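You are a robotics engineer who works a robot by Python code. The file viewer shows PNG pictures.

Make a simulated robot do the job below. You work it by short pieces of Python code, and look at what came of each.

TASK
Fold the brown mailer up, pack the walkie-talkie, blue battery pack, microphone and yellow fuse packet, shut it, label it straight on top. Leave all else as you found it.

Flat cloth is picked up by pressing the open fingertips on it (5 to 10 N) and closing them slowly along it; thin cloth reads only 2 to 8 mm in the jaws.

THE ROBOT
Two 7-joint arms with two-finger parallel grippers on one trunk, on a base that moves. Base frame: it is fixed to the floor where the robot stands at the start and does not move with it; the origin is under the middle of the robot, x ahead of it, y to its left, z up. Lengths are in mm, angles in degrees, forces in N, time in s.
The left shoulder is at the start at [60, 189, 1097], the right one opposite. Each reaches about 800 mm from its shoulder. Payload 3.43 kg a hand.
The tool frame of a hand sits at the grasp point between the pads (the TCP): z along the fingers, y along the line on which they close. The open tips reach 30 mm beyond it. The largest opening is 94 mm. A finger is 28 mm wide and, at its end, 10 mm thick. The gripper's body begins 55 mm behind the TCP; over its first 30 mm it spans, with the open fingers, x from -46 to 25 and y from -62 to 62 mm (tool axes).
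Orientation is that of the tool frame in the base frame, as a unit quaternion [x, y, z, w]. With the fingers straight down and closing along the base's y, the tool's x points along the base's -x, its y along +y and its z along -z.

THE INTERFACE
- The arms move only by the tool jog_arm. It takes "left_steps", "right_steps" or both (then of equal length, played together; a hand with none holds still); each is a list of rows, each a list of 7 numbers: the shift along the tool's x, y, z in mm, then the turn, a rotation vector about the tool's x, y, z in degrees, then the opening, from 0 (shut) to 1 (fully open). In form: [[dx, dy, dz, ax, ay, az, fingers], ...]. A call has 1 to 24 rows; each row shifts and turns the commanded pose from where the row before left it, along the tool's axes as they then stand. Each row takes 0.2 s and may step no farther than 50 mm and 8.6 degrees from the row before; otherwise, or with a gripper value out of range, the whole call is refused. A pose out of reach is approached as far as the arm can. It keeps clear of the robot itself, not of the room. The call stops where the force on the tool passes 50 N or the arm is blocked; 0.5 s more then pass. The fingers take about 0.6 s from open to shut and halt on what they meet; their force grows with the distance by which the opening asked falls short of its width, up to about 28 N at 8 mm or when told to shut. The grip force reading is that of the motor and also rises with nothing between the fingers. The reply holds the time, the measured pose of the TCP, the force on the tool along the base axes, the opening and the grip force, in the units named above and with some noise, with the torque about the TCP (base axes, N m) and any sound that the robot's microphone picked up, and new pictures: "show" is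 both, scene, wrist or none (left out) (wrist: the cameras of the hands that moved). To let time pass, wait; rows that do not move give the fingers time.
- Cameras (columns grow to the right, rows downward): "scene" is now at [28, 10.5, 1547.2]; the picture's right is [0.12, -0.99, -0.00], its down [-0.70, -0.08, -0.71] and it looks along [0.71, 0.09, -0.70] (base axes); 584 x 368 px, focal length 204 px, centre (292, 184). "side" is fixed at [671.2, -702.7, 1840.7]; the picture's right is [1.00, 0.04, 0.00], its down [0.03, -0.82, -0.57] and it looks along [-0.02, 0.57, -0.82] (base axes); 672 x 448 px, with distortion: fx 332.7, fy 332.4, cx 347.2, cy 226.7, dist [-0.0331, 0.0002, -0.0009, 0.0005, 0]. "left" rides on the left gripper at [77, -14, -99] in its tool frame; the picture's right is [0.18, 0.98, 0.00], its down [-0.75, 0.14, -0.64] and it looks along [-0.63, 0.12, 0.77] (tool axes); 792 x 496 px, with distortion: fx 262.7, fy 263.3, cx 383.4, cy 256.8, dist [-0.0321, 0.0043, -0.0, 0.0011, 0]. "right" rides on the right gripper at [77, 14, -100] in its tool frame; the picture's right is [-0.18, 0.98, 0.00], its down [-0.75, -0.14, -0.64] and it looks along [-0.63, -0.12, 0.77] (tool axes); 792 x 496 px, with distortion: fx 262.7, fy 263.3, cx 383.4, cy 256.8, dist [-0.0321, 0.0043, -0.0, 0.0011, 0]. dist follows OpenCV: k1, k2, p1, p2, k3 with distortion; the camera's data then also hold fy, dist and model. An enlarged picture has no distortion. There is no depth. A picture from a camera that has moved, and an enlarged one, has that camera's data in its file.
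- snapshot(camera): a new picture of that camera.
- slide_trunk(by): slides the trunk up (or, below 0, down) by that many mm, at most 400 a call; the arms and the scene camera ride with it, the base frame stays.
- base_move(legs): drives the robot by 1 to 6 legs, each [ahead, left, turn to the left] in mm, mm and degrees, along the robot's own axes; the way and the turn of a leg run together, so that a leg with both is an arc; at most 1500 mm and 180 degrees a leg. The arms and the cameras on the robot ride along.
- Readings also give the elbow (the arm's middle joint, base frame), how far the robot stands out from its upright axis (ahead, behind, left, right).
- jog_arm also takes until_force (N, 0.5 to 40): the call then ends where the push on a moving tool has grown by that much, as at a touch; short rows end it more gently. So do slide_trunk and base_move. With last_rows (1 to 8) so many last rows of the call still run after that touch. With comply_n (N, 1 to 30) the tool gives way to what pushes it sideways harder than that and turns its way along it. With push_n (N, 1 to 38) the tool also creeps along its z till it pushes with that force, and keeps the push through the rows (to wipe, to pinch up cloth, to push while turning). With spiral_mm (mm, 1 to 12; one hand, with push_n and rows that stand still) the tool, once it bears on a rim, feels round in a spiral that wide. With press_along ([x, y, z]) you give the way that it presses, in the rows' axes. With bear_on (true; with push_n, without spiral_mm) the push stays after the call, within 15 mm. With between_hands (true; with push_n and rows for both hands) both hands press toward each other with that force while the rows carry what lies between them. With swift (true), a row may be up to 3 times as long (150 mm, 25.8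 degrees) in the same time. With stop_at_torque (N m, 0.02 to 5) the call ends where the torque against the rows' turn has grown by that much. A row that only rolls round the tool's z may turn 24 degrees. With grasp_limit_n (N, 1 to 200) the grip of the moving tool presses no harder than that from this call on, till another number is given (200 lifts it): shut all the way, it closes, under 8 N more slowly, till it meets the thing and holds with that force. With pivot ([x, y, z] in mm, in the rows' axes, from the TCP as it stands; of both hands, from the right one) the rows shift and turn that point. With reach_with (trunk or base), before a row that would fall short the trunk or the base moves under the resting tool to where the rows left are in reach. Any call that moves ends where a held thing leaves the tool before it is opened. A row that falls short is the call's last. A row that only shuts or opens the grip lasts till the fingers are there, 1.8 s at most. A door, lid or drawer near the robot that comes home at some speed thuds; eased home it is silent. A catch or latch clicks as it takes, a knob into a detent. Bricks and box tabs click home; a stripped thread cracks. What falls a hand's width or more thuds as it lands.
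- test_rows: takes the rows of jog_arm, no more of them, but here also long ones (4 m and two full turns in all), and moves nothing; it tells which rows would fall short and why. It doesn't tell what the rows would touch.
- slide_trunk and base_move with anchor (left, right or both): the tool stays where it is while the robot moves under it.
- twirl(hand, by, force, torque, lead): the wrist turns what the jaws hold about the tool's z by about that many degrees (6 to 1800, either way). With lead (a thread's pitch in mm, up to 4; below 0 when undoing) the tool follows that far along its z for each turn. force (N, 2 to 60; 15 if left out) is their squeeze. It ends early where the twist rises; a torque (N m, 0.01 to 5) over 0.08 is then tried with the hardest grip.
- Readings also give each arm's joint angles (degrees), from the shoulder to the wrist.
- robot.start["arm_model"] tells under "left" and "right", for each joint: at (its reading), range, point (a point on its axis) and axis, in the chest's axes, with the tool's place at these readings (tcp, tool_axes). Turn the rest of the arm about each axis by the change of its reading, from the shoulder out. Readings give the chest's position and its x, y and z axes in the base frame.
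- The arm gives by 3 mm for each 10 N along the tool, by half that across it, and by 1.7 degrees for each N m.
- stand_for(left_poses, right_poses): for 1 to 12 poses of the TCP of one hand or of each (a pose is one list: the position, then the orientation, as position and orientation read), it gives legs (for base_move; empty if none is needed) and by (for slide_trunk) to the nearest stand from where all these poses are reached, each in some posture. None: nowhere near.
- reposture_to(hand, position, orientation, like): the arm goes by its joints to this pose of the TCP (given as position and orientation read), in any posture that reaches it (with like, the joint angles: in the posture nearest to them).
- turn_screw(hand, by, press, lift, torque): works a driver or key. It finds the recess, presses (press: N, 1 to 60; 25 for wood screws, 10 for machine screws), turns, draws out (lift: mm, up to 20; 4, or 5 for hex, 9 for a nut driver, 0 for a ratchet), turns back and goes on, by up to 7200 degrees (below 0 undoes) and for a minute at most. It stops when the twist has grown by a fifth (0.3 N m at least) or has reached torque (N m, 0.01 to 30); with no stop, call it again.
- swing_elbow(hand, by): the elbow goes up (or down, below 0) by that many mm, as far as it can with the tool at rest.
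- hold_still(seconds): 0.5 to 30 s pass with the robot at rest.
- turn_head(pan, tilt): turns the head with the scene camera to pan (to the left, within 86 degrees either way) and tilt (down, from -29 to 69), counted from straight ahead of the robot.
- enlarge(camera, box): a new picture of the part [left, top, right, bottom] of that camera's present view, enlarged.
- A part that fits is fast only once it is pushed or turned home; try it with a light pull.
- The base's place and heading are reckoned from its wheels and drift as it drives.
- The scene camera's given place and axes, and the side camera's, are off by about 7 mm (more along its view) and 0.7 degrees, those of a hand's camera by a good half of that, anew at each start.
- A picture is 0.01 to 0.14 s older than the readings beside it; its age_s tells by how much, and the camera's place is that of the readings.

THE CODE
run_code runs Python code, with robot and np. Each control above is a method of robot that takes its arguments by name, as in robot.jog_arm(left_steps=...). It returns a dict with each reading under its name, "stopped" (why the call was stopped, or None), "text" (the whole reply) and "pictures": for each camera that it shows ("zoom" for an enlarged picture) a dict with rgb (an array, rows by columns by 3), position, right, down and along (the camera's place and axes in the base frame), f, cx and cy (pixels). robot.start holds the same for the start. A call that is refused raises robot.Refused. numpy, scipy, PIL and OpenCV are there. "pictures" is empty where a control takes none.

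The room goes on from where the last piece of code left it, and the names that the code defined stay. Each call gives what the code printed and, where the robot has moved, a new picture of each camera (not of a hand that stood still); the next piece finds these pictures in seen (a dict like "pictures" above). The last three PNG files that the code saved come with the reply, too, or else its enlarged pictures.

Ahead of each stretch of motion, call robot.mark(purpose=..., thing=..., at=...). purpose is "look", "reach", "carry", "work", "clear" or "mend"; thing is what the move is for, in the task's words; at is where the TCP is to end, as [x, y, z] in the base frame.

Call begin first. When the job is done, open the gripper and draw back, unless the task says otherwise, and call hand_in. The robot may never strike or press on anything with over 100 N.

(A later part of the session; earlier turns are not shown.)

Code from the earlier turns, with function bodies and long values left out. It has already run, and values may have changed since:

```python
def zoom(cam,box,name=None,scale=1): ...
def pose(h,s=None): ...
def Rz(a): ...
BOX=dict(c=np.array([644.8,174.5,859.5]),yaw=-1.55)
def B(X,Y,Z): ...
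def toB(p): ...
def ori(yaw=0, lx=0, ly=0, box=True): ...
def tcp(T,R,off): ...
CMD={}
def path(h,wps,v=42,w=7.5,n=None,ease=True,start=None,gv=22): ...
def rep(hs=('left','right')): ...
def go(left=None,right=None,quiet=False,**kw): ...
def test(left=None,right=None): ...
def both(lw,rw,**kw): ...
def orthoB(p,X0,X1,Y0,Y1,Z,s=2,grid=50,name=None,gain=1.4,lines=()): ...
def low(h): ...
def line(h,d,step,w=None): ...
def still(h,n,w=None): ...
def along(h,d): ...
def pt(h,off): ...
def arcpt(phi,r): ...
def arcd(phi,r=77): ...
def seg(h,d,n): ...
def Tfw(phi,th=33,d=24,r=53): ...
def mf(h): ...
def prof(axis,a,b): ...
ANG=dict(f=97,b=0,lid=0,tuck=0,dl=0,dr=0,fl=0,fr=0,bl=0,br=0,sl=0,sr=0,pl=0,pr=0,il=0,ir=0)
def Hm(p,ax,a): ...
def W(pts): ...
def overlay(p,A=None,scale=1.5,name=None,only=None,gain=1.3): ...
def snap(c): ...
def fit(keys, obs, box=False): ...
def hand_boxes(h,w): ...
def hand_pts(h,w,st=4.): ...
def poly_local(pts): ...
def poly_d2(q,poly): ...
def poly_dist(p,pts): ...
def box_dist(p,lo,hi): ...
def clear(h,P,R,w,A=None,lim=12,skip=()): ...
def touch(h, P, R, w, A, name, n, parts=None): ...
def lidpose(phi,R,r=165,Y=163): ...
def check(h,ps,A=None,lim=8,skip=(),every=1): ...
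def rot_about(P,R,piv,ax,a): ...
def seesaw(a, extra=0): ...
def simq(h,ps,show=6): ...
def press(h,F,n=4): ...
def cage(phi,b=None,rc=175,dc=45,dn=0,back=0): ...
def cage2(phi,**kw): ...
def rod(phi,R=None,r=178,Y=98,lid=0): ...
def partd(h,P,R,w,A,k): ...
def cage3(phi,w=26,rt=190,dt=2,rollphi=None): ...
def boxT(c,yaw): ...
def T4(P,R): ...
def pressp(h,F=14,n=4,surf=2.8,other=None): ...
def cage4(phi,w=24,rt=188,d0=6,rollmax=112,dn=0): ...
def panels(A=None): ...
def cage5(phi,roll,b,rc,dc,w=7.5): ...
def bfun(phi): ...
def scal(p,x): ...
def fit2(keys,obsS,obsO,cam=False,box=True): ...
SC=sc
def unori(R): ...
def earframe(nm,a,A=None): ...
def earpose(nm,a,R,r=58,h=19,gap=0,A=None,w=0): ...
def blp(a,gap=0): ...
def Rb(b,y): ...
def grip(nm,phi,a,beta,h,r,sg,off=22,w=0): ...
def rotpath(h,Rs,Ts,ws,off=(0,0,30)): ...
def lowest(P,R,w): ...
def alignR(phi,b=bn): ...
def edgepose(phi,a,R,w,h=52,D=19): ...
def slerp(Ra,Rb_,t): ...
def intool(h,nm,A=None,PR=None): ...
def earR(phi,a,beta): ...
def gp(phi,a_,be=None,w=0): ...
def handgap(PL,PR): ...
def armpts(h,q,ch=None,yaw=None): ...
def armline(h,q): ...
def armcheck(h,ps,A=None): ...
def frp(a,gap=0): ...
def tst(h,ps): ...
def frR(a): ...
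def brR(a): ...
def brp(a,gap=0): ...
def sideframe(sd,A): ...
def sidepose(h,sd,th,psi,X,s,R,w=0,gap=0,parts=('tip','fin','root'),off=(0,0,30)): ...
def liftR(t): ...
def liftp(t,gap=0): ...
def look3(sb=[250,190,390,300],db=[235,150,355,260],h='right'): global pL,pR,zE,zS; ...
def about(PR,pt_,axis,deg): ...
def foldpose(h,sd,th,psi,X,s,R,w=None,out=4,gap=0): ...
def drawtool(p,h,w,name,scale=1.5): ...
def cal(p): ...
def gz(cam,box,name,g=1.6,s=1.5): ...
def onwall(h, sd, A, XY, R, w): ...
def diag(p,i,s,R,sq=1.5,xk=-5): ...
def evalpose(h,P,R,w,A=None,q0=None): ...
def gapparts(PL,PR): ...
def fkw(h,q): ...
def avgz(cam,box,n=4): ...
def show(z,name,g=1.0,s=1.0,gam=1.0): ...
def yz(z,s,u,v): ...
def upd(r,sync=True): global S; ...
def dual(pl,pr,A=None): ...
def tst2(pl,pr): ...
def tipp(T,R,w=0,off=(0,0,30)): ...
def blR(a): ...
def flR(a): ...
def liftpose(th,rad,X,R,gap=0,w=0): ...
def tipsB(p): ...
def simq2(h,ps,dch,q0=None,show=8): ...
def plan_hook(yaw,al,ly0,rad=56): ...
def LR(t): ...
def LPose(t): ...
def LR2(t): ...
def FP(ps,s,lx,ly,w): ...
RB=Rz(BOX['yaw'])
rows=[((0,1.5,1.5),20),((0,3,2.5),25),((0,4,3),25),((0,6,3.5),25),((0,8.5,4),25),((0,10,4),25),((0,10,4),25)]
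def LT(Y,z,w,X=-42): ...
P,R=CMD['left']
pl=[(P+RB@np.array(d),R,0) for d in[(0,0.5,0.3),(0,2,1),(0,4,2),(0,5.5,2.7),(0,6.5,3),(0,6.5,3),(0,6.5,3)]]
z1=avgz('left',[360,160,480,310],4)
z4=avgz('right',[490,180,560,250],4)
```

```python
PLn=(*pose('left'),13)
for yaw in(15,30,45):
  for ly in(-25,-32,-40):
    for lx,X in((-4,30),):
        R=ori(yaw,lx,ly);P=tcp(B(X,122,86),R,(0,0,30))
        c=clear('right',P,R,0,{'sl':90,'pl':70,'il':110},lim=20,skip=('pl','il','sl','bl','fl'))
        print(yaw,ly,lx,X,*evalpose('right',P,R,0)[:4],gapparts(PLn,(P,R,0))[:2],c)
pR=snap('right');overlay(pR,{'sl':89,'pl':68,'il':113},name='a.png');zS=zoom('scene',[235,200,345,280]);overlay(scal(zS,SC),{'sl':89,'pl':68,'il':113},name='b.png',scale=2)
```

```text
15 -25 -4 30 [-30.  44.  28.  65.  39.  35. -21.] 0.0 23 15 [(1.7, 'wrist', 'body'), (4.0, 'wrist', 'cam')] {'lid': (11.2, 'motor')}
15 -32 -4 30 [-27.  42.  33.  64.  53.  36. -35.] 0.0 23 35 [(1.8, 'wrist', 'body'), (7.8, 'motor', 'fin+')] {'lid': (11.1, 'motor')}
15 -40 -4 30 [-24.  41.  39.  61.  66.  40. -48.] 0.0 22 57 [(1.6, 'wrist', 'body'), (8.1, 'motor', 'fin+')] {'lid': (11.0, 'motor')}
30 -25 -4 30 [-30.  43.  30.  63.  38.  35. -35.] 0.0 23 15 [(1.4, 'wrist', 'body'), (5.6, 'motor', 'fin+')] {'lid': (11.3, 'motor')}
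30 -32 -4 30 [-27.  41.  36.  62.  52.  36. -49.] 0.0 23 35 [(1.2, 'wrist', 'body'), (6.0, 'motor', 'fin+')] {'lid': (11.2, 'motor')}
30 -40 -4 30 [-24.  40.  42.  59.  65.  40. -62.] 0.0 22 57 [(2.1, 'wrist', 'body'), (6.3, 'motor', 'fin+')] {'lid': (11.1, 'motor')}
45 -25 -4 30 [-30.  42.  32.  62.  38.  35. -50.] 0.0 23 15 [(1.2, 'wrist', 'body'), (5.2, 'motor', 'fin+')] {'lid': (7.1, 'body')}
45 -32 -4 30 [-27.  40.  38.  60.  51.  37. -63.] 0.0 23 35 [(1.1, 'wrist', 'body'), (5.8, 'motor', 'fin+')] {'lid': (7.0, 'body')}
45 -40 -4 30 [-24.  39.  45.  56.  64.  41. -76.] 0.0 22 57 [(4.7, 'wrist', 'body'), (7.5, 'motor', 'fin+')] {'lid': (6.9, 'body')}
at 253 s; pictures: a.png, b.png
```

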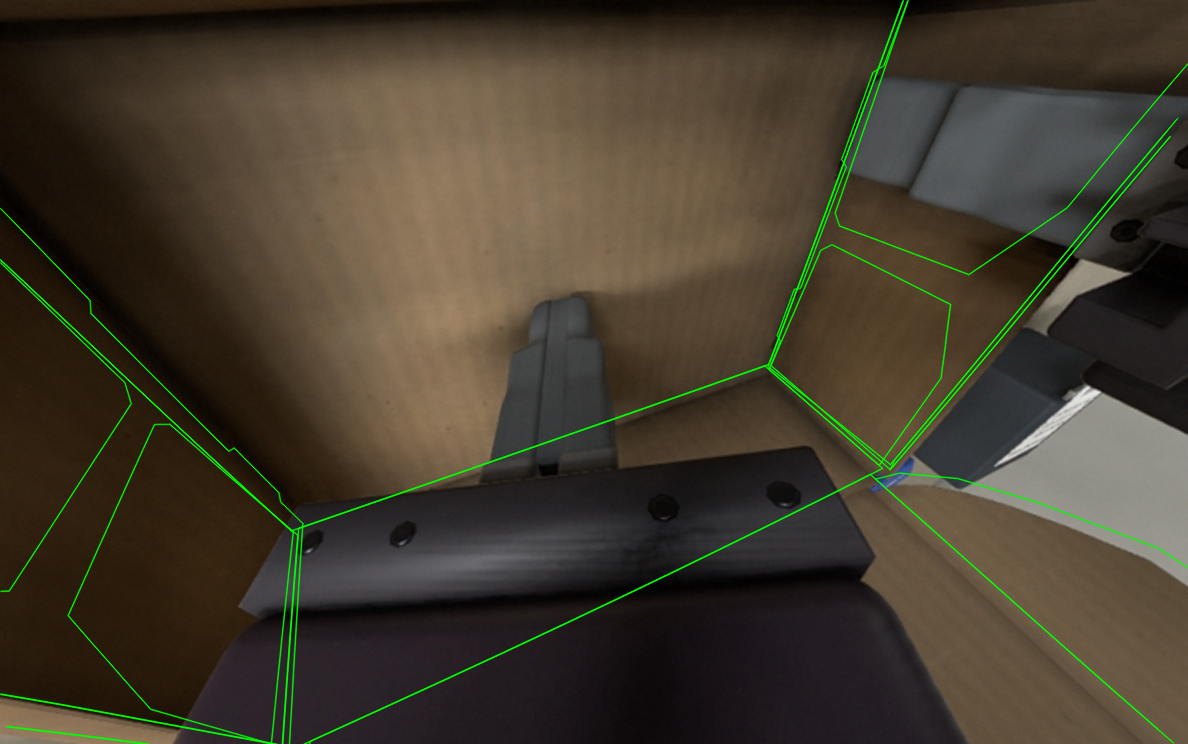

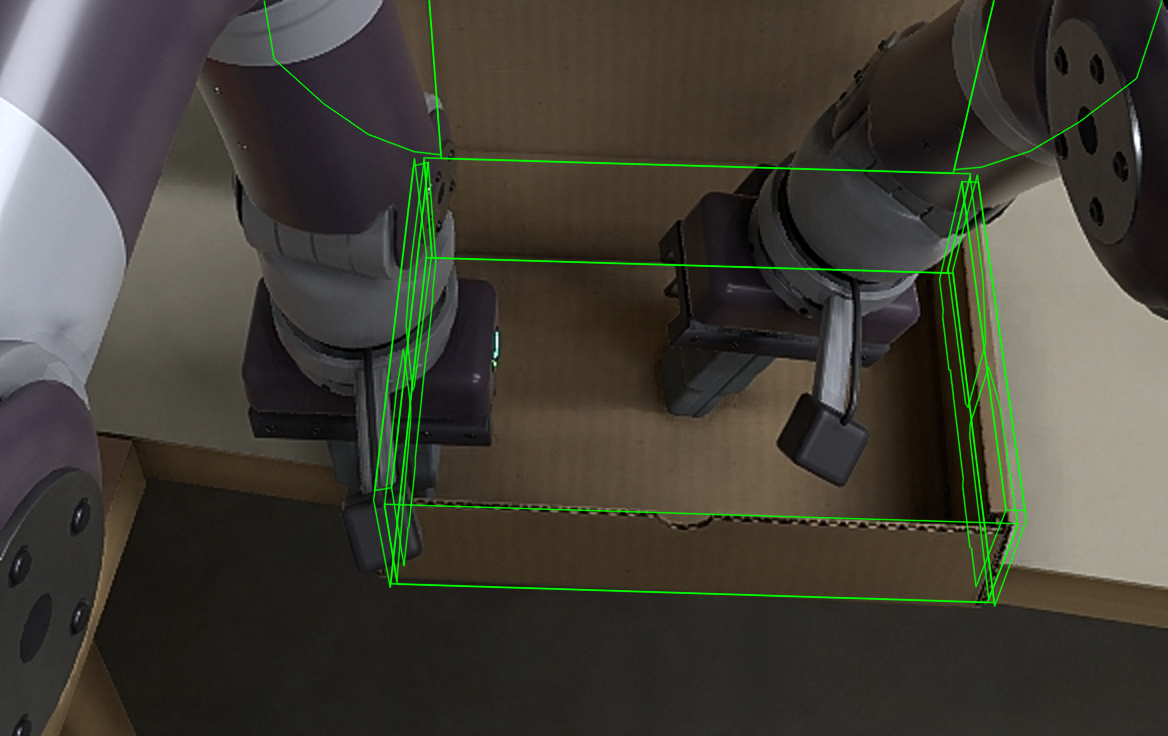

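```python
BOX['c']=np.array([454.0,164.8,859.8]);BOX['yaw']=5.3
AL={'sl':89,'pl':68,'il':113}
PLn=(pose('left')[0]+RB@[0,-1.5,-2],pose('left')[1],13);print(toB(PLn[0]))
for yaw in(5,18,32):
  for ly in(-46,-52):
    for lx,X in((-4,38),(-7,44),(0,33)):
        R=ori(yaw,lx,ly);P=tcp(B(X,125,86),R,(0,0,30))
        c=clear('right',P,R,0,AL,lim=20,skip=('pl','il','sl','bl','fl'))
        print(yaw,ly,lx,X,*evalpose('right',P,R,0)[:4],gapparts(PLn,(P,R,0))[:2],c)
```

```text
[-43.7 123.9  39.6]
5 -46 -4 38 [-22.  45.  39.  59.  73.  44. -44.] 0.0 14 71 [(13.1, 'wrist', 'body'), (18.3, 'motor', 'fin+')] {'lid': (4.7, 'motor')}
5 -46 -7 44 [-22.  43.  41.  58.  76.  42. -47.] 0.0 20 68 [(14.2, 'wrist', 'body'), (20.9, 'motor', 'body')] {'lid': (4.1, 'motor')}
5 -46 0 33 [-22.  48.  35.  58.  68.  48. -40.] 0.0 3 75 [(14.6, 'wrist', 'body'), (16.1, 'motor', 'fin+')] {'lid': (2.7, 'motor'), 'tuck': (12.3, 'wrist')}
5 -52 -4 38 [-20.  46.  41.  57.  79.  49. -51.] 0.0 14 85 [(18.2, 'wrist', 'body'), (18.5, 'motor', 'fin+')] {'lid': (4.6, 'motor')}
5 -52 -7 44 [-21.  44.  44.  57.  83.  47. -53.] 0.0 20 83 [(18.6, 'wrist', 'body'), (22.4, 'motor', 'fin+')] {'lid': (3.9, 'motor')}
5 -52 0 33 [-20.  49.  37.  57.  74.  53. -47.] 0.0 3 89 [(16.1, 'motor', 'fin+'), (16.6, 'motor', 'tip+')] {'lid': (2.6, 'motor'), 'tuck': (12.3, 'wrist')}
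18 -46 -4 38 [-22.  44.  41.  57.  72.  45. -56.] 0.0 14 71 [(7.8, 'wrist', 'body'), (15.9, 'motor', 'fin+')] {'lid': (2.7, 'motor')}
18 -46 -7 44 [-22.  42.  44.  56.  75.  42. -59.] 0.0 20 68 [(8.4, 'wrist', 'body'), (19.4, 'motor', 'body')] {'lid': (2.0, 'motor')}
18 -46 0 33 [-22.  47.  37.  57.  67.  48. -53.] 0.0 3 75 [(9.7, 'wrist', 'body'), (13.5, 'motor', 'fin+')] {'lid': (0.7, 'motor'), 'tuck': (10.7, 'wrist')}
18 -52 -4 38 [-20.  45.  43.  55.  78.  49. -63.] 0.0 14 85 [(13.6, 'wrist', 'body'), (16.3, 'motor', 'fin+')] {'lid': (2.6, 'motor')}
18 -52 -7 44 [-21.  43.  46.  54.  82.  47. -65.] 0.0 20 83 [(13.5, 'wrist', 'body'), (20.4, 'motor', 'fin+')] {'lid': (1.9, 'motor')}
18 -52 0 33 [-20.  48.  39.  55.  74.  53. -59.] 0.0 3 89 [(13.6, 'motor', 'fin+'), (15.4, 'motor', 'tip+')] {'lid': (0.6, 'motor'), 'tuck': (10.7, 'wrist')}
32 -46 -4 38 [-22.  43.  44.  54.  71.  45. -69.] 0.0 14 71 [(7.5, 'wrist', 'body'), (14.7, 'motor', 'fin+')] {'lid': (3.3, 'motor')}
32 -46 -7 44 [-22.  41.  47.  53.  74.  42. -72.] 0.0 20 68 [(6.6, 'wrist', 'body'), (17.8, 'body', 'body')] {'lid': (2.6, 'body')}
32 -46 0 33 [-22.  46.  39.  54.  67.  49. -66.] 0.0 3 75 [(9.5, 'wrist', 'body'), (12.0, 'motor', 'fin+')] {'lid': (1.3, 'motor'), 'tuck': (10.4, 'wrist')}
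32 -52 -4 38 [-20.  44.  46.  52.  78.  49. -76.] 0.0 14 85 [(13.3, 'wrist', 'body'), (14.5, 'body', 'body')] {'lid': (3.2, 'motor')}
32 -52 -7 44 [-21.  42.  49.  51.  81.  47. -78.] 0.0 20 83 [(12.7, 'wrist', 'body'), (14.7, 'body', 'body')] {'lid': (2.4, 'body')}
32 -52 0 33 [-20.  48.  41.  53.  73.  53. -72.] 0.0 3 89 [(12.0, 'motor', 'fin+'), (16.0, 'motor', 'tip+')] {'lid': (1.2, 'motor'), 'tuck': (10.4, 'wrist')}
at 253 s; pictures: none, as the robot has not moved
```

```python
Rq=ori(3,-5,-49)
PLc=(CMD['left'][0]+RB@[0,-5.5,-4.5],CMD['left'][1],0)
pl=path('left',[PLc],v=3,ease=False)
P1,R1=CMD['right']
wr=[(P1+[0,0,8],R1,0),(P1+[0,0,22],R1,0),tipp((24,35,62),ori(6,-4,-32)),tipp((32,85,94),ori(4,-5,-43)),tipp((35,118,101),Rq),tipp((35,127.5,97),Rq)]
pr=[(P1+[0,0,4],R1,0),(P1+[0,0,9],R1,0)];pr+=path('right',wr[1:],v=26,w=5,start=pr[-1]);pr+=[pr[-1]]
check('right',pr,AL,lim=12);dual(pl,pr,AL);simq('right',pr,4);print(tst2(pl,pr))
robot.mark(purpose='reach',thing='top of the left side wall',at=[float(x) for x in pr[-1][0]])
r=go(left=pl,right=pr)
pR=snap('right');overlay(pR,AL,name='a.png');z4=avgz('right',[320,150,450,260],3);show(z4,'b.png',1.6,1.5,0.9);z1=avgz('left',[360,160,480,310],3);show(z1,'c.png',2.0,1.5,0.9)
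```

```text
right 12 rows; near: {'base': (-1.4, 'tip-', 1), 'table': (-5.4, 'tip-', 0), 'lid': (10.1, 'motor', 9), 'sl': (10.5, 'tip-', 10), 'pl': (4.1, 'tip-', 10), 'il': (4.1, 'tip-', 10)}
  arms, hands, L-lid, R-lid, R-sign [ 72.  10.  79.  21. 239.] [11 10  2 11  0]
    0 [-17  46  38  68  46  29 -37   0]
    4 [-17  40  39  69  53  35 -39   0]
    7 [-18  39  40  65  68  42 -45   0]
    11 [-22  42  41  60  77  46 -47   0]
    max step [1.1 1.7 0.7 2.  5.1 2.9 2.5] max err 0.0
every row is in reach
left tcp [400.1 282.8 902.1] tipsB [-42.6 122.5  12.3] err [ 0.3 -1.   2.8] [ 0.  -0.3  0.1] F [-2.1, 5.8, 11.7] T [0.17, -0.02, -0.05] w 12.9 g 18.0 q [ -7  42  20 106  -1  12  13]
right tcp [477.1 270.5 976.8] tipsB [ 35.5 125.7  97.4] err [ 0.5 -1.8  0.4] [ 0.   0.  -0.2] F [0.2, -0.2, 0.2] T [0.01, 0.0, -0.02] w 0.0 g 22.2 q [-21  41  42  60  78  46 -47]
t 256.1 stopped: None {"left joints allow a turn about the tool's z of": [180.0, -160.0], "right joints allow a turn about the tool's z of": [230.0, -140.0], 'stops so far': '2, the hardest at 67 N'}
at 256 s; pictures: scene, right, side, a.png, b.png, c.png
```

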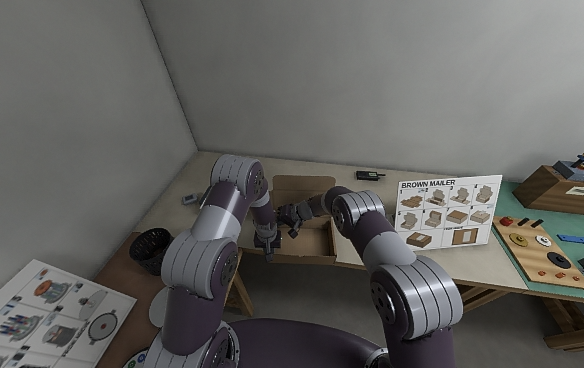

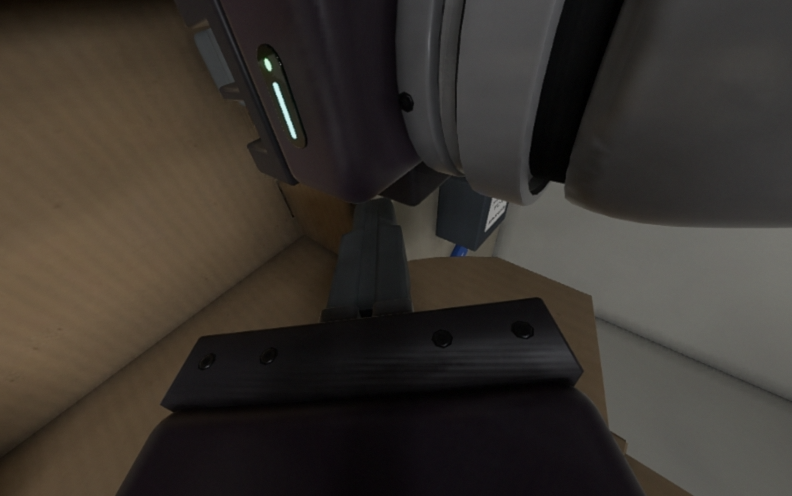

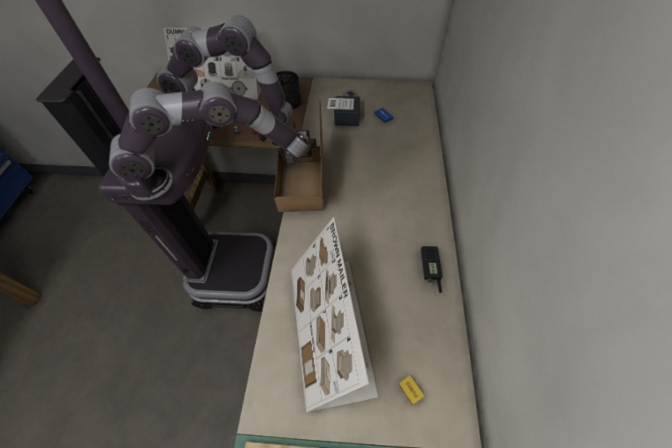

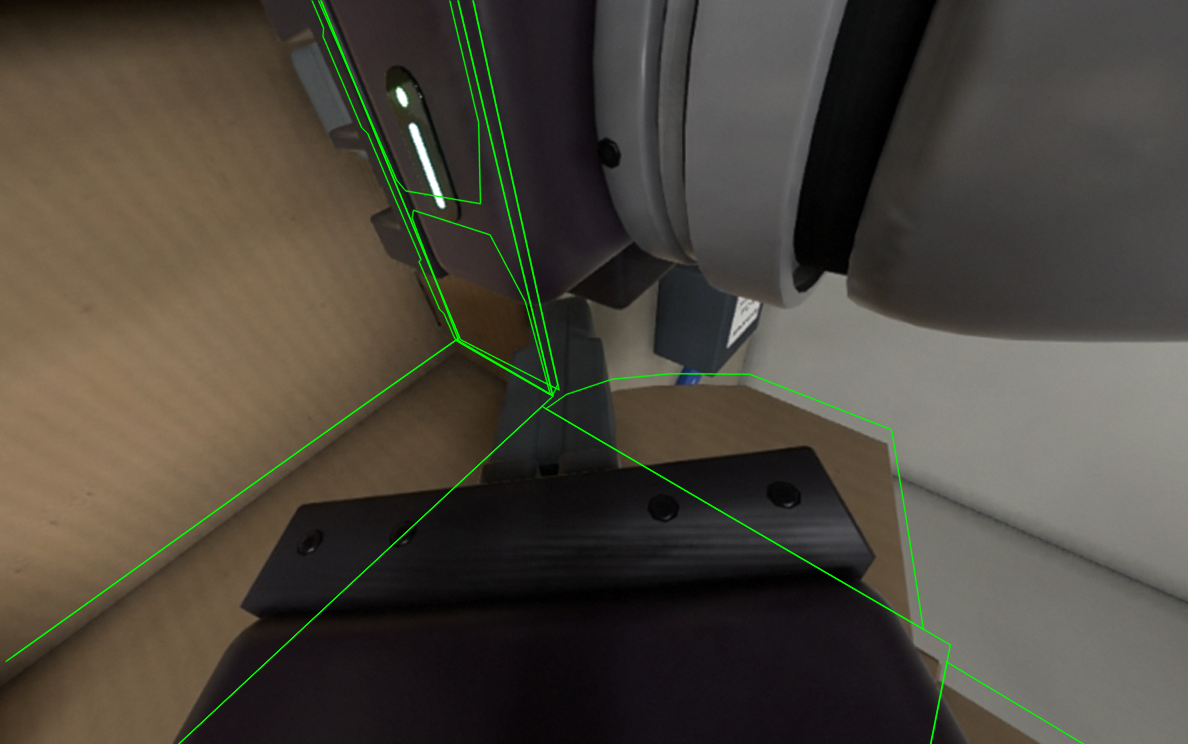

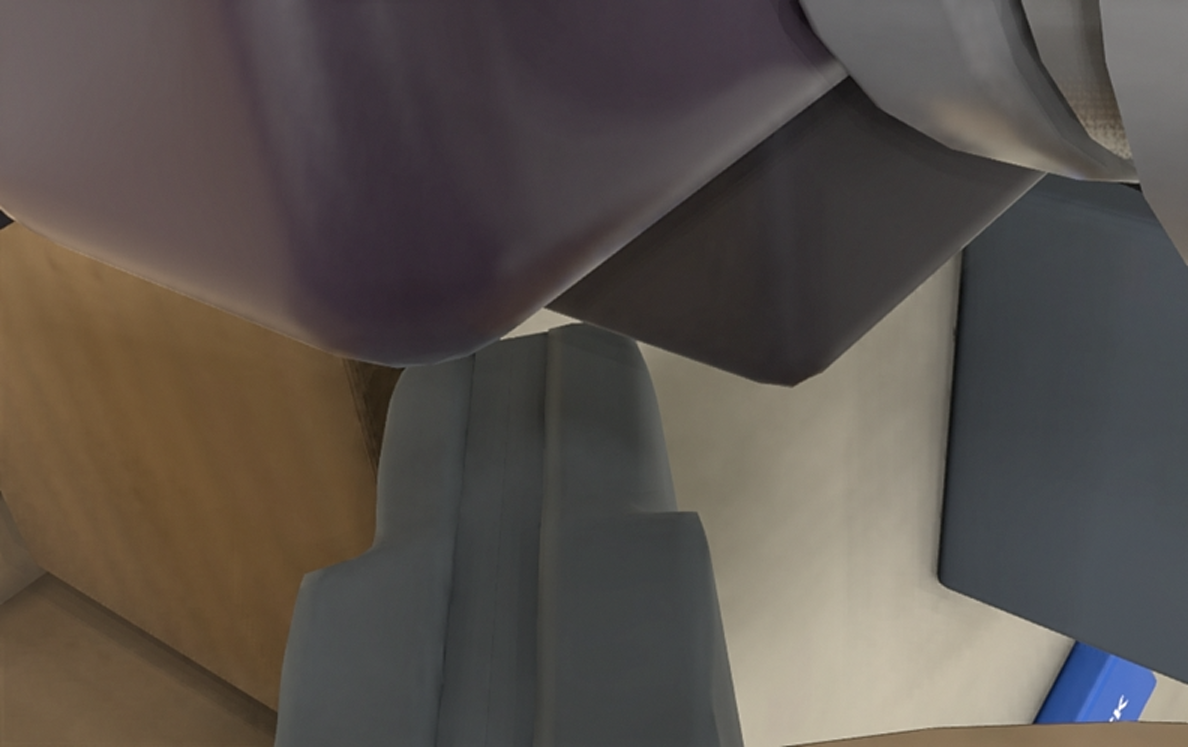

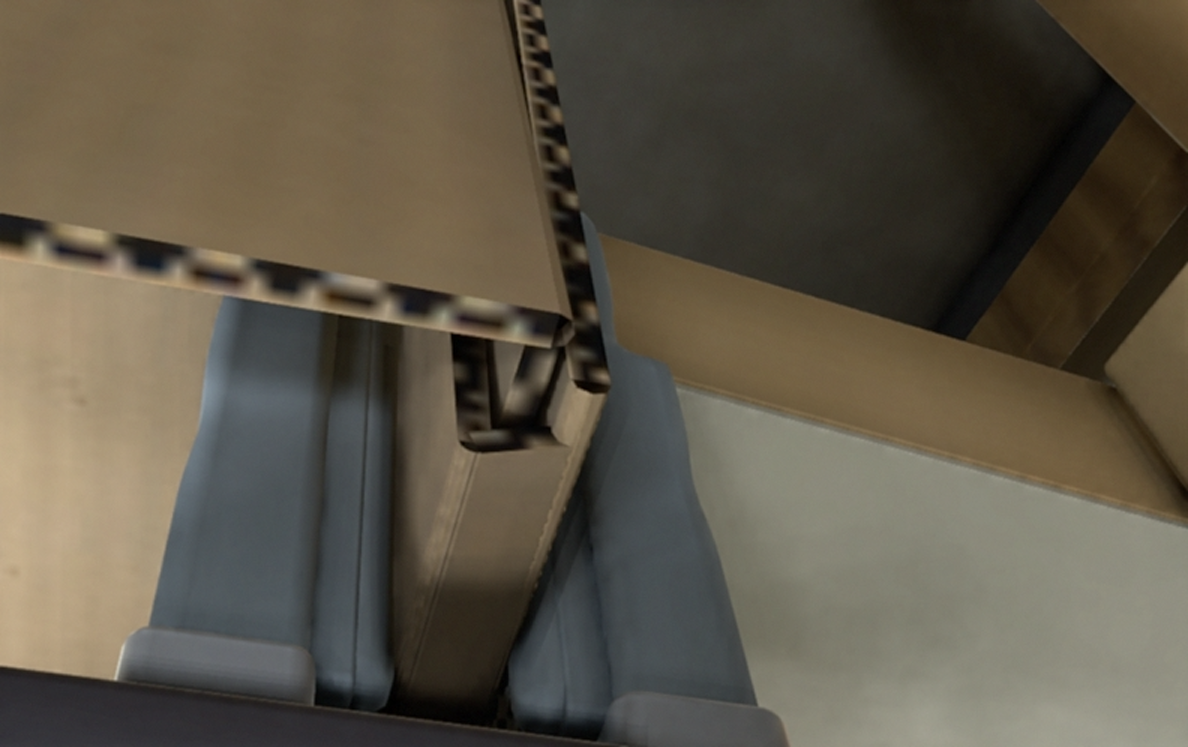

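```python
P,R=CMD['right'];Pl,Rl,_=(*CMD['left'],0)
pr=[(P+RB@np.array(d),R,0) for d in[(0,-0.5,-3),(0,-1,-6.5),(0,-1,-9.5),(0,-0.5,-13),(0,0.3,-16.5),(0,1,-20),(0,1.5,-23),(0,1.5,-23),(0,1.5,-23)]]
pl=[(Pl+RB@np.array(d),Rl,0) for d in[(0,0.5,0),(0,1,0),(0,1.5,-0.5),(0,2,-2.5),(0,2,-5),(0,2,-7.5),(0,2,-9),(0,2,-9),(0,2,-9)]]
robot.mark(purpose='work',thing='top of the left side wall: press its tabs into the slots',at=[float(x) for x in pr[-1][0]])
r=go(left=pl,right=pr)
z4=avgz('right',[255,160,345,250],4);show(z4,'a.png',2.4,1.5,0.85);z1=avgz('left',[360,160,480,310],3);show(z1,'b.png',2.0,1.5,0.9);zE=gz('side',[270,125,335,175],'c.png',1.5,1.3)
```

```text
>>> 258.0 {'heard': 'click, click'}
left tcp [399.8 284.5 898.7] tipsB [-42.7 124.1   8.9] err [ 0.2 -1.3  8.4] [-0.1 -0.5  0.1] F [0.8, 3.2, 23.8] T [0.0, 0.17, 0.05] w 13.3 g 18.9 q [ -7  43  20 105   0  12  12]
right tcp [476.8 268.1 963.5] tipsB [ 35.1 123.6  84.5] err [ 0.4 -5.7 10.1] [ 0.9 -0.3 -0.2] F [1.3, -2.6, 20.1] T [0.27, 0.2, 0.04] w 0.0 g 21.9 q [-21  44  42  58  79  46 -49]
t 258.0 stopped: None {'left_mean force': [-0.12, 3.61, 23.83], 'right_mean force': [1.14, -2.32, 19.09], "left joints allow a turn about the tool's z of": [180.0, -160.0], "right joints allow a turn about the tool's z of": [230.0, -150.0], 'heard': 'click, click', 'stops so far': '2, the hardest at 67 N'}
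at 258 s; pictures: scene, right, side, a.png, b.png, c.png
```

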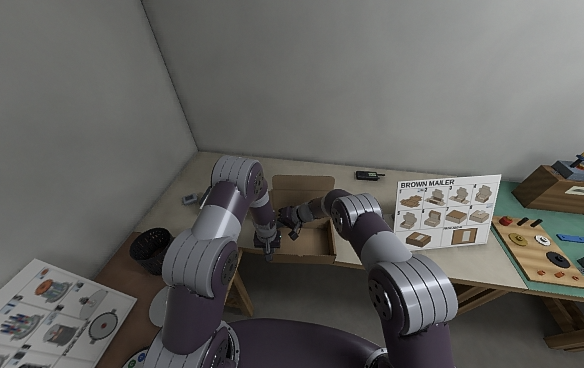

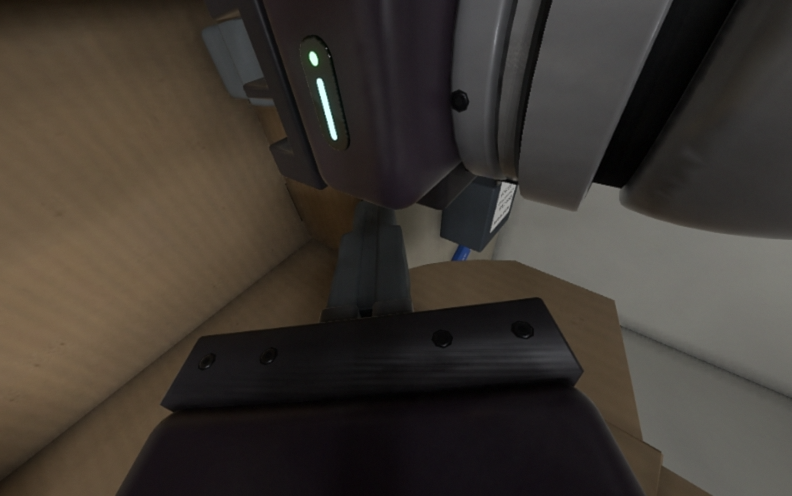

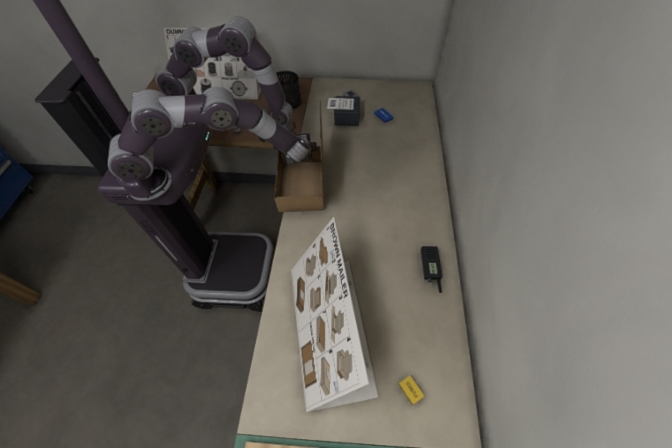

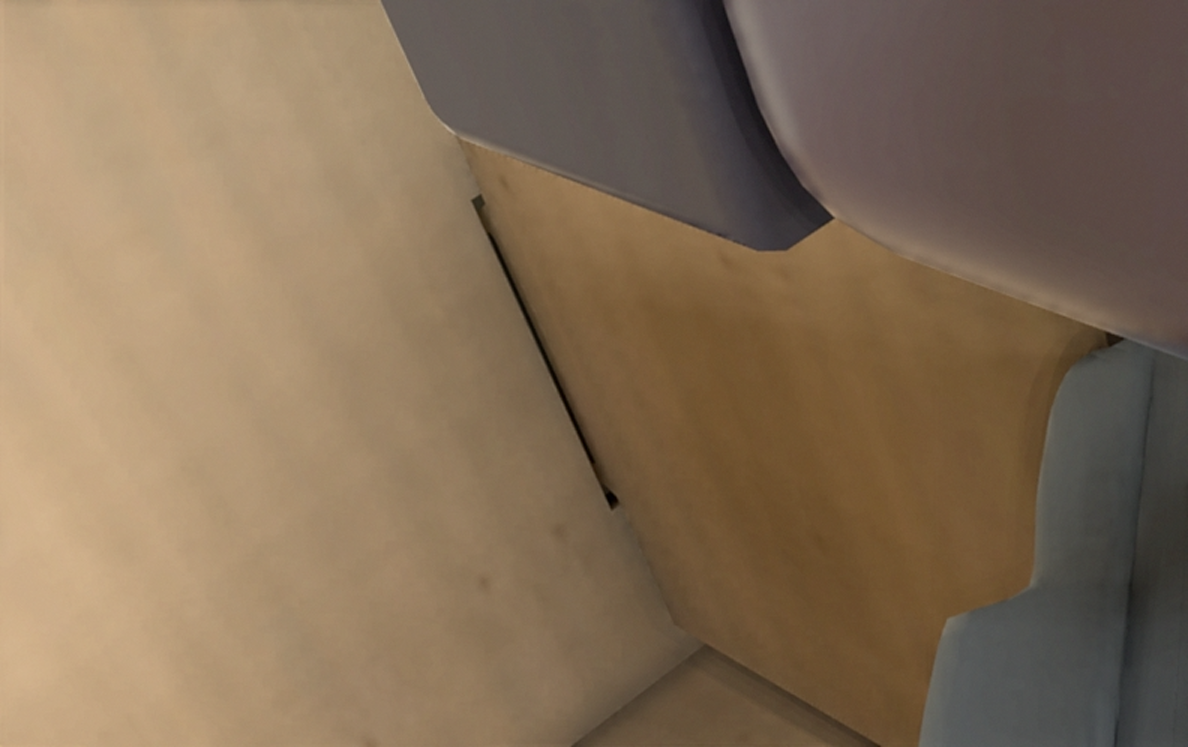

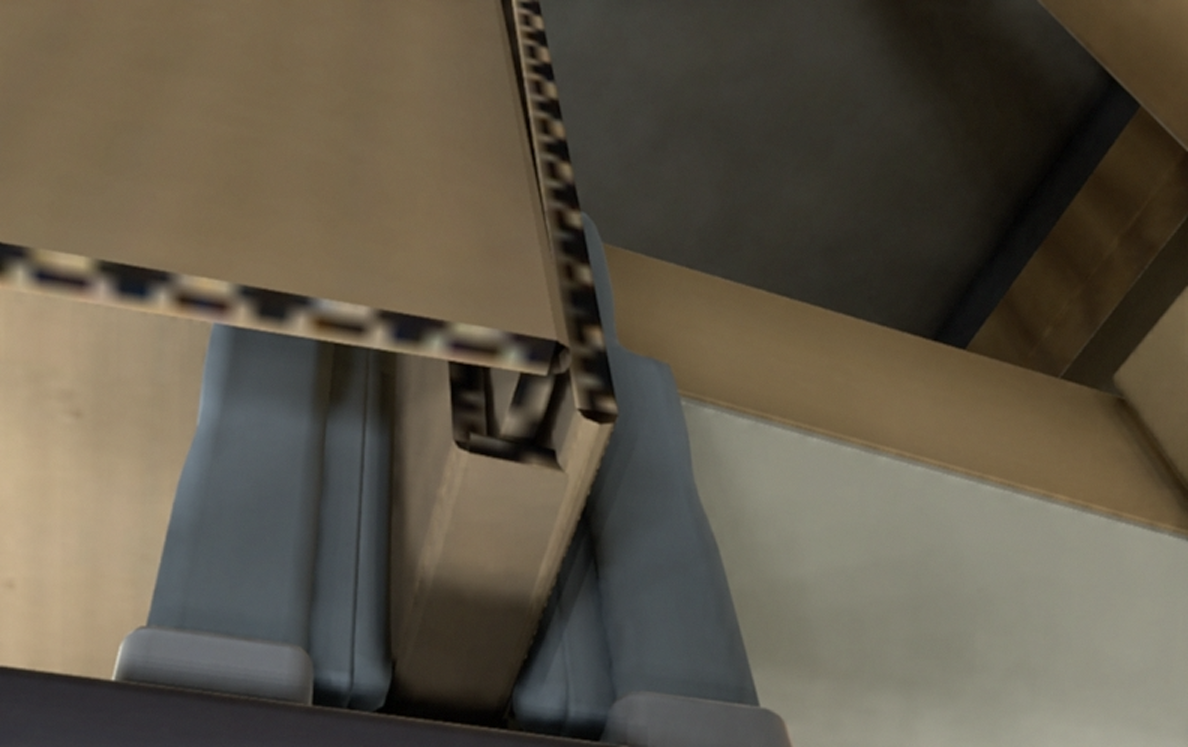

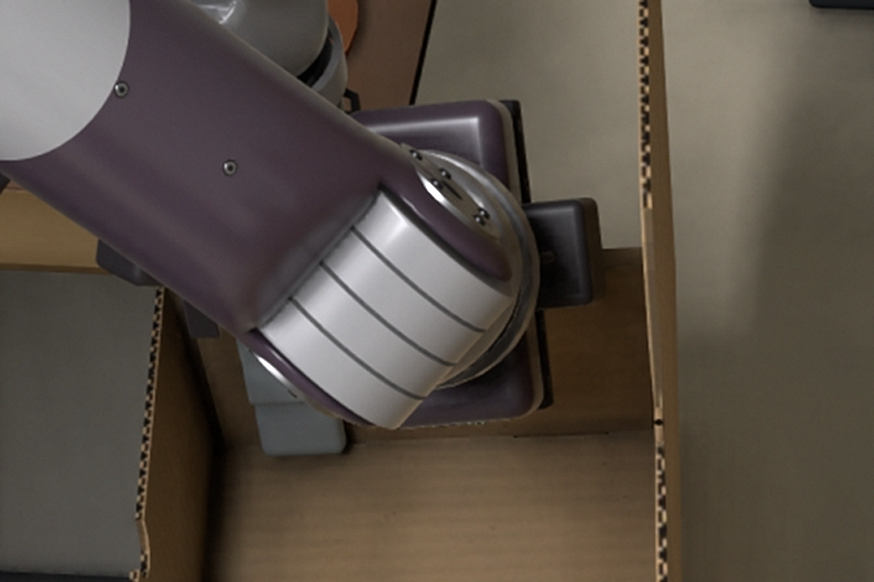

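```python
ANG.update(sl=90,pl=90,il=90,fl=90,bl=90,b=89,f=89)
P,R=CMD['right'];Pm=pose('right')[0];Rv=ori(0,-4,-5)
pr=[(P+(Pm-P)*0.4,R,0),(Pm,R,0),(Pm+RB@[0,-3,8],R,0)]
pr+=path('right',[tipp((33,85,102),ori(3,-5,-44)),tipp((20,-20,106),ori(1,-4,-24)),tipp((10,-105,102),ori(0,-4,-7)),tipp((8,-118,90),Rv)],v=40,w=7,start=pr[-1]);pr+=[pr[-1]]
pl=seg('left',[0,0,7],3)
check('right',pr,lim=12);dual(pl,pr);simq('right',pr,4);print(tst2(pl,pr))
robot.mark(purpose='reach',thing='top of the right side wall',at=[float(x) for x in pr[-1][0]])
r=go(left=pl,right=pr)
pR=snap('right');overlay(pR,name='a.png');z4=avgz('right',[320,130,450,260],3);show(z4,'b.png',1.6,1.5,0.9);zE=gz('side',[265,165,335,220],'c.png',1.5,1.3)
```

```text
right 13 rows; near: {'bl': (-0.2, 'tip-', 0), 'sl': (-0.9, 'tip+', 0), 'pl': (-1.3, 'tip+', 0), 'il': (-1.2, 'tip-', 0), 'lid': (8.3, 'motor', 0), 'pr': (6.8, 'tip-', 11), 'ir': (7.3, 'tip-', 11), 'sr': (6.8, 'tip-', 11)}
  arms, hands, L-lid, R-lid, R-sign [ 75.  12.  76.  18. 215.] [ 0  0  0  0 11]
    0 [-22  45  41  58  78  45 -48   0]
    4 [-18  37  40  65  68  44 -43   0]
    8 [-13  30  34  78  30  35 -17   0]
    12 [-11  29  33  82   9  32  -2   0]
    max step [ 1.8  3.2  1.9  4.  10.5  2.6  7.7] max err 0.0
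every row is in reach
left tcp [399.8 284.2 898.7] tipsB [-42.7 123.8   8.9] err [ 0.2 -1.6  1.4] [-0.1 -0.5  0.1] F [0.3, 3.5, 4.2] T [0.04, 0.03, 0.02] w 13.3 g 19.1 q [ -7  42  20 106   0  11  12]
right tcp [470.4  44.  979.2] tipsB [   7.4 -119.1   89.6] err [-0.6 -1.3 -0.4] [ 0.1 -0.2  0. ] F [0.5, 0.3, 0.6] T [-0.02, 0.01, 0.0] w 0.0 g 21.6 q [-11  29  33  84  10  30  -2]
t 261.0 stopped: None {"left joints allow a turn about the tool's z of": [180.0, -160.0], "right joints allow a turn about the tool's z of": [170.0, -170.0], 'stops so far': '2, the hardest at 67 N'}
at 261 s; pictures: scene, right, side, a.png, b.png, c.png
```

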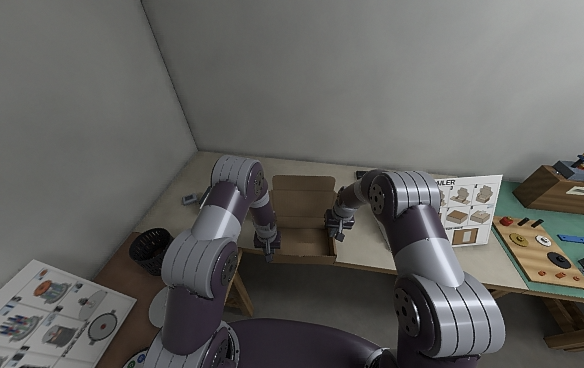

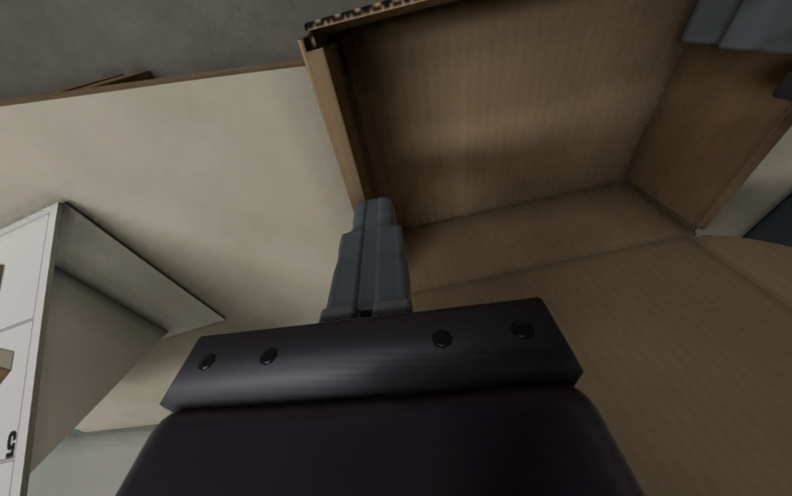

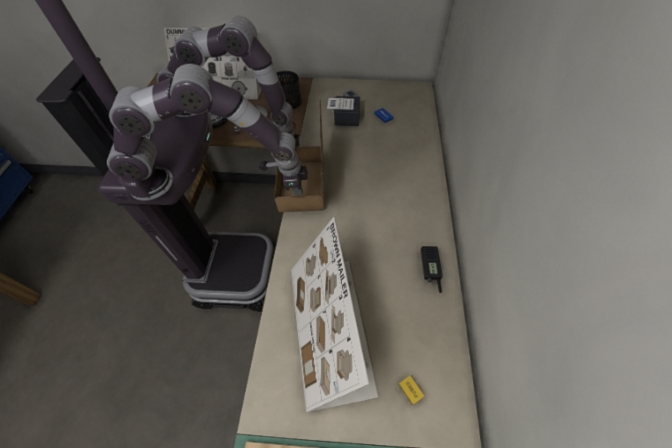

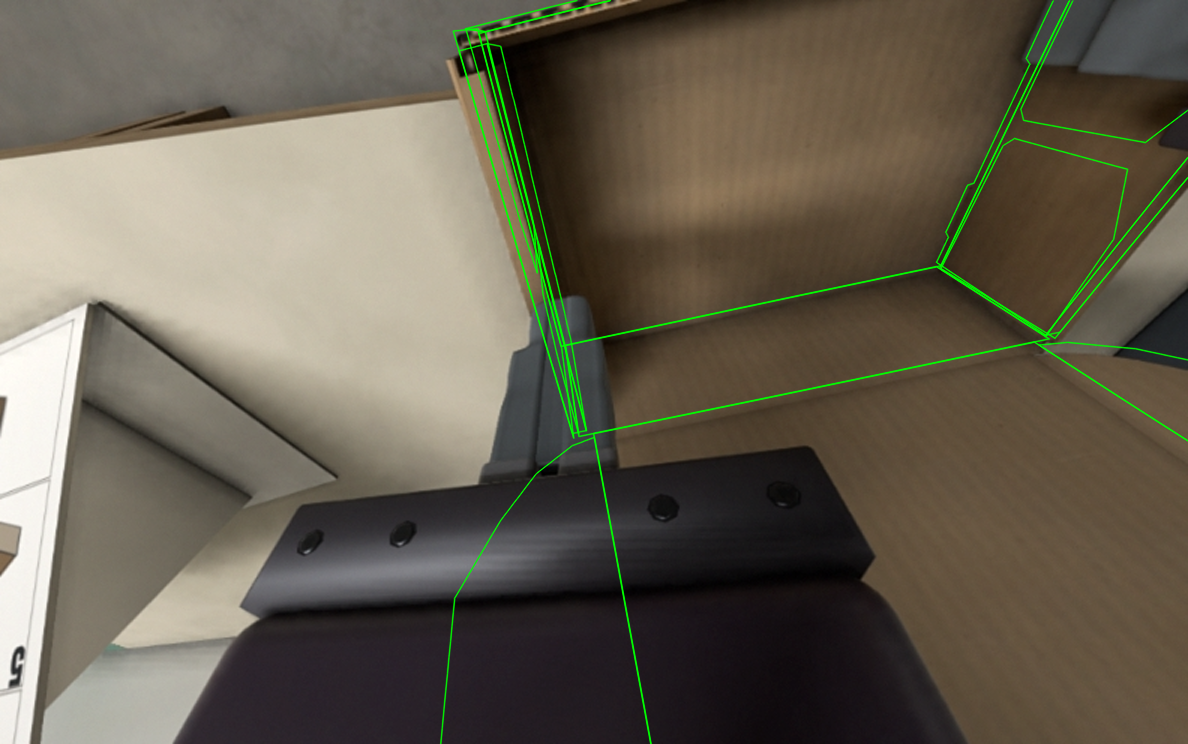

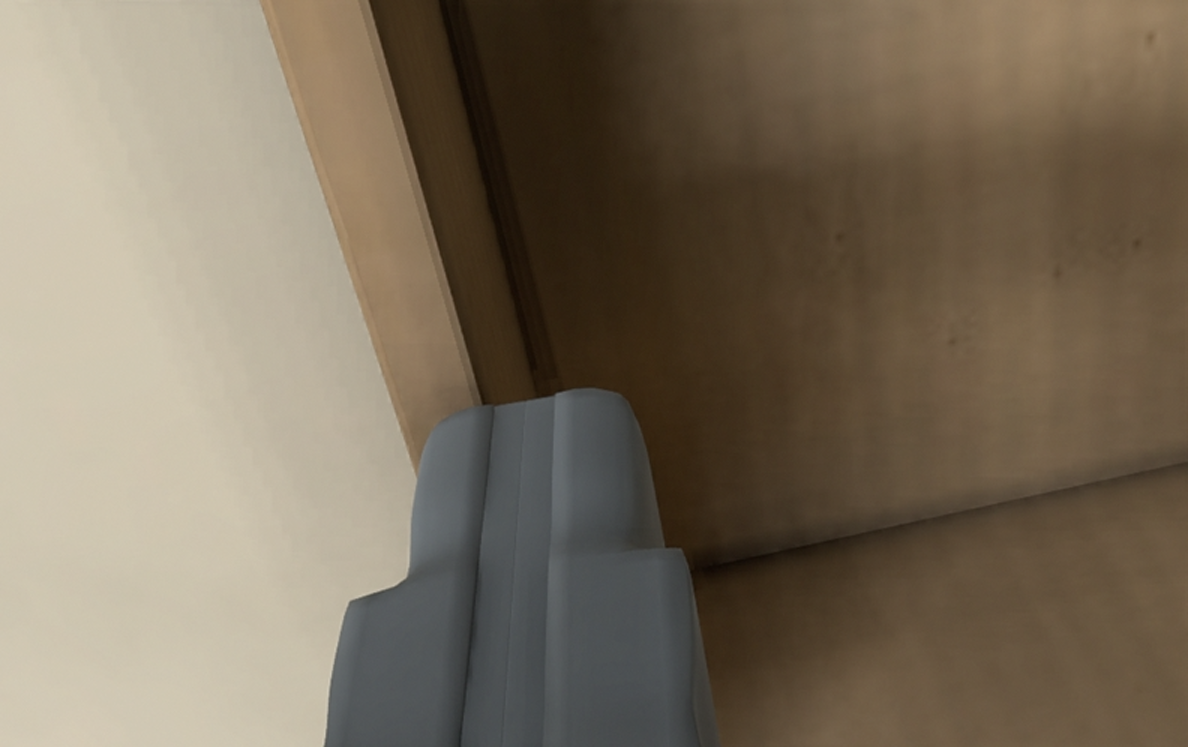

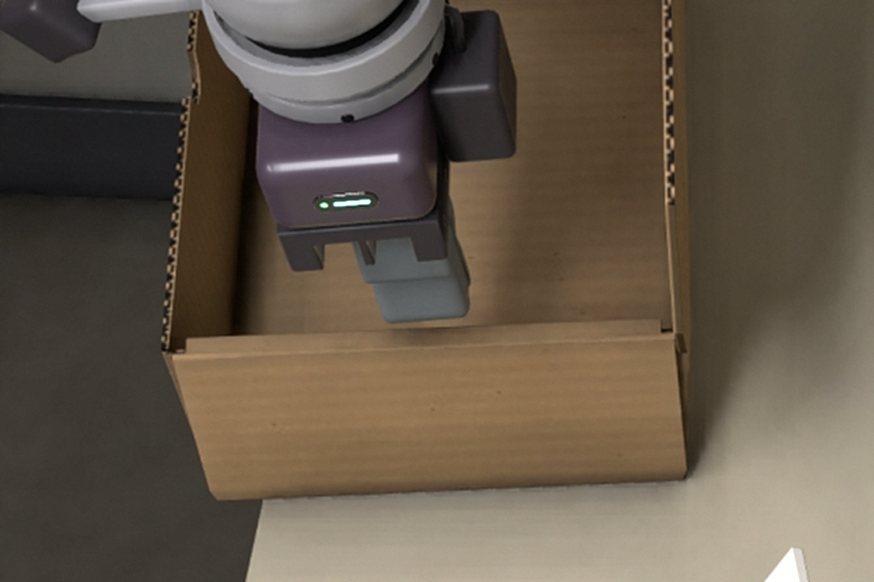

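```python
Rv2=ori(0,-2,1)
pr=[tipp((8,-120,88),slerp(Rv,Rv2,0.5))]+[tipp((8,y,z),Rv2) for y,z in[(-121.3,84.5),(-121.5,80.5),(-121.5,76.5),(-121.5,72.5),(-121.5,69),(-121.5,67),(-121.5,67),(-121.5,67)]]
robot.mark(purpose='work',thing='top of the right side wall: press its tabs home',at=[float(x) for x in pr[-1][0]])
r=go(right=pr);rep(('left',))
z4=avgz('right',[320,130,450,260],3);show(z4,'a.png',1.6,1.5,0.9);zE=gz('side',[265,165,335,220],'b.png',1.5,1.3);z4=avgz('right',[285,15,345,75],3);show(z4,'c.png',1.8,1.5,0.9)
```

```text
right tcp [471.9  43.  970.1] tipsB [   7.5 -123.5   80.3] err [-0.2 -2.  13.3] [-0.1  0.2 -0.3] F [-7.0, -0.4, 33.4] T [-0.14, 0.62, -0.02] w 0.0 g 21.7 q [-13  33  31  81  -2  34  10]
t 262.9 stopped: None {'left_mean force': [4.71, -0.63, 2.82], 'right_mean force': [-6.18, -0.68, 32.89], "right joints allow a turn about the tool's z of": [160.0, -180.0], 'stops so far': '2, the hardest at 67 N'}
left tcp [399.5 284.1 898.7] tipsB [-43.2 123.7   8.9] err [-0.1 -1.7  1.4] [-0.2 -0.1  0.1] F [5.8, 0.0, 3.8] T [-0.07, 0.66, -0.03] w 13.3 g 19.2 q [ -7  43  20 105   1  12  12]
t 262.9 stopped: None {'left_mean force': [4.71, -0.63, 2.82], 'right_mean force': [-6.18, -0.68, 32.89], "right joints allow a turn about the tool's z of": [160.0, -180.0], 'stops so far': '2, the hardest at 67 N'}
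at 263 s; pictures: scene, right, side, a.png, b.png, c.png
```

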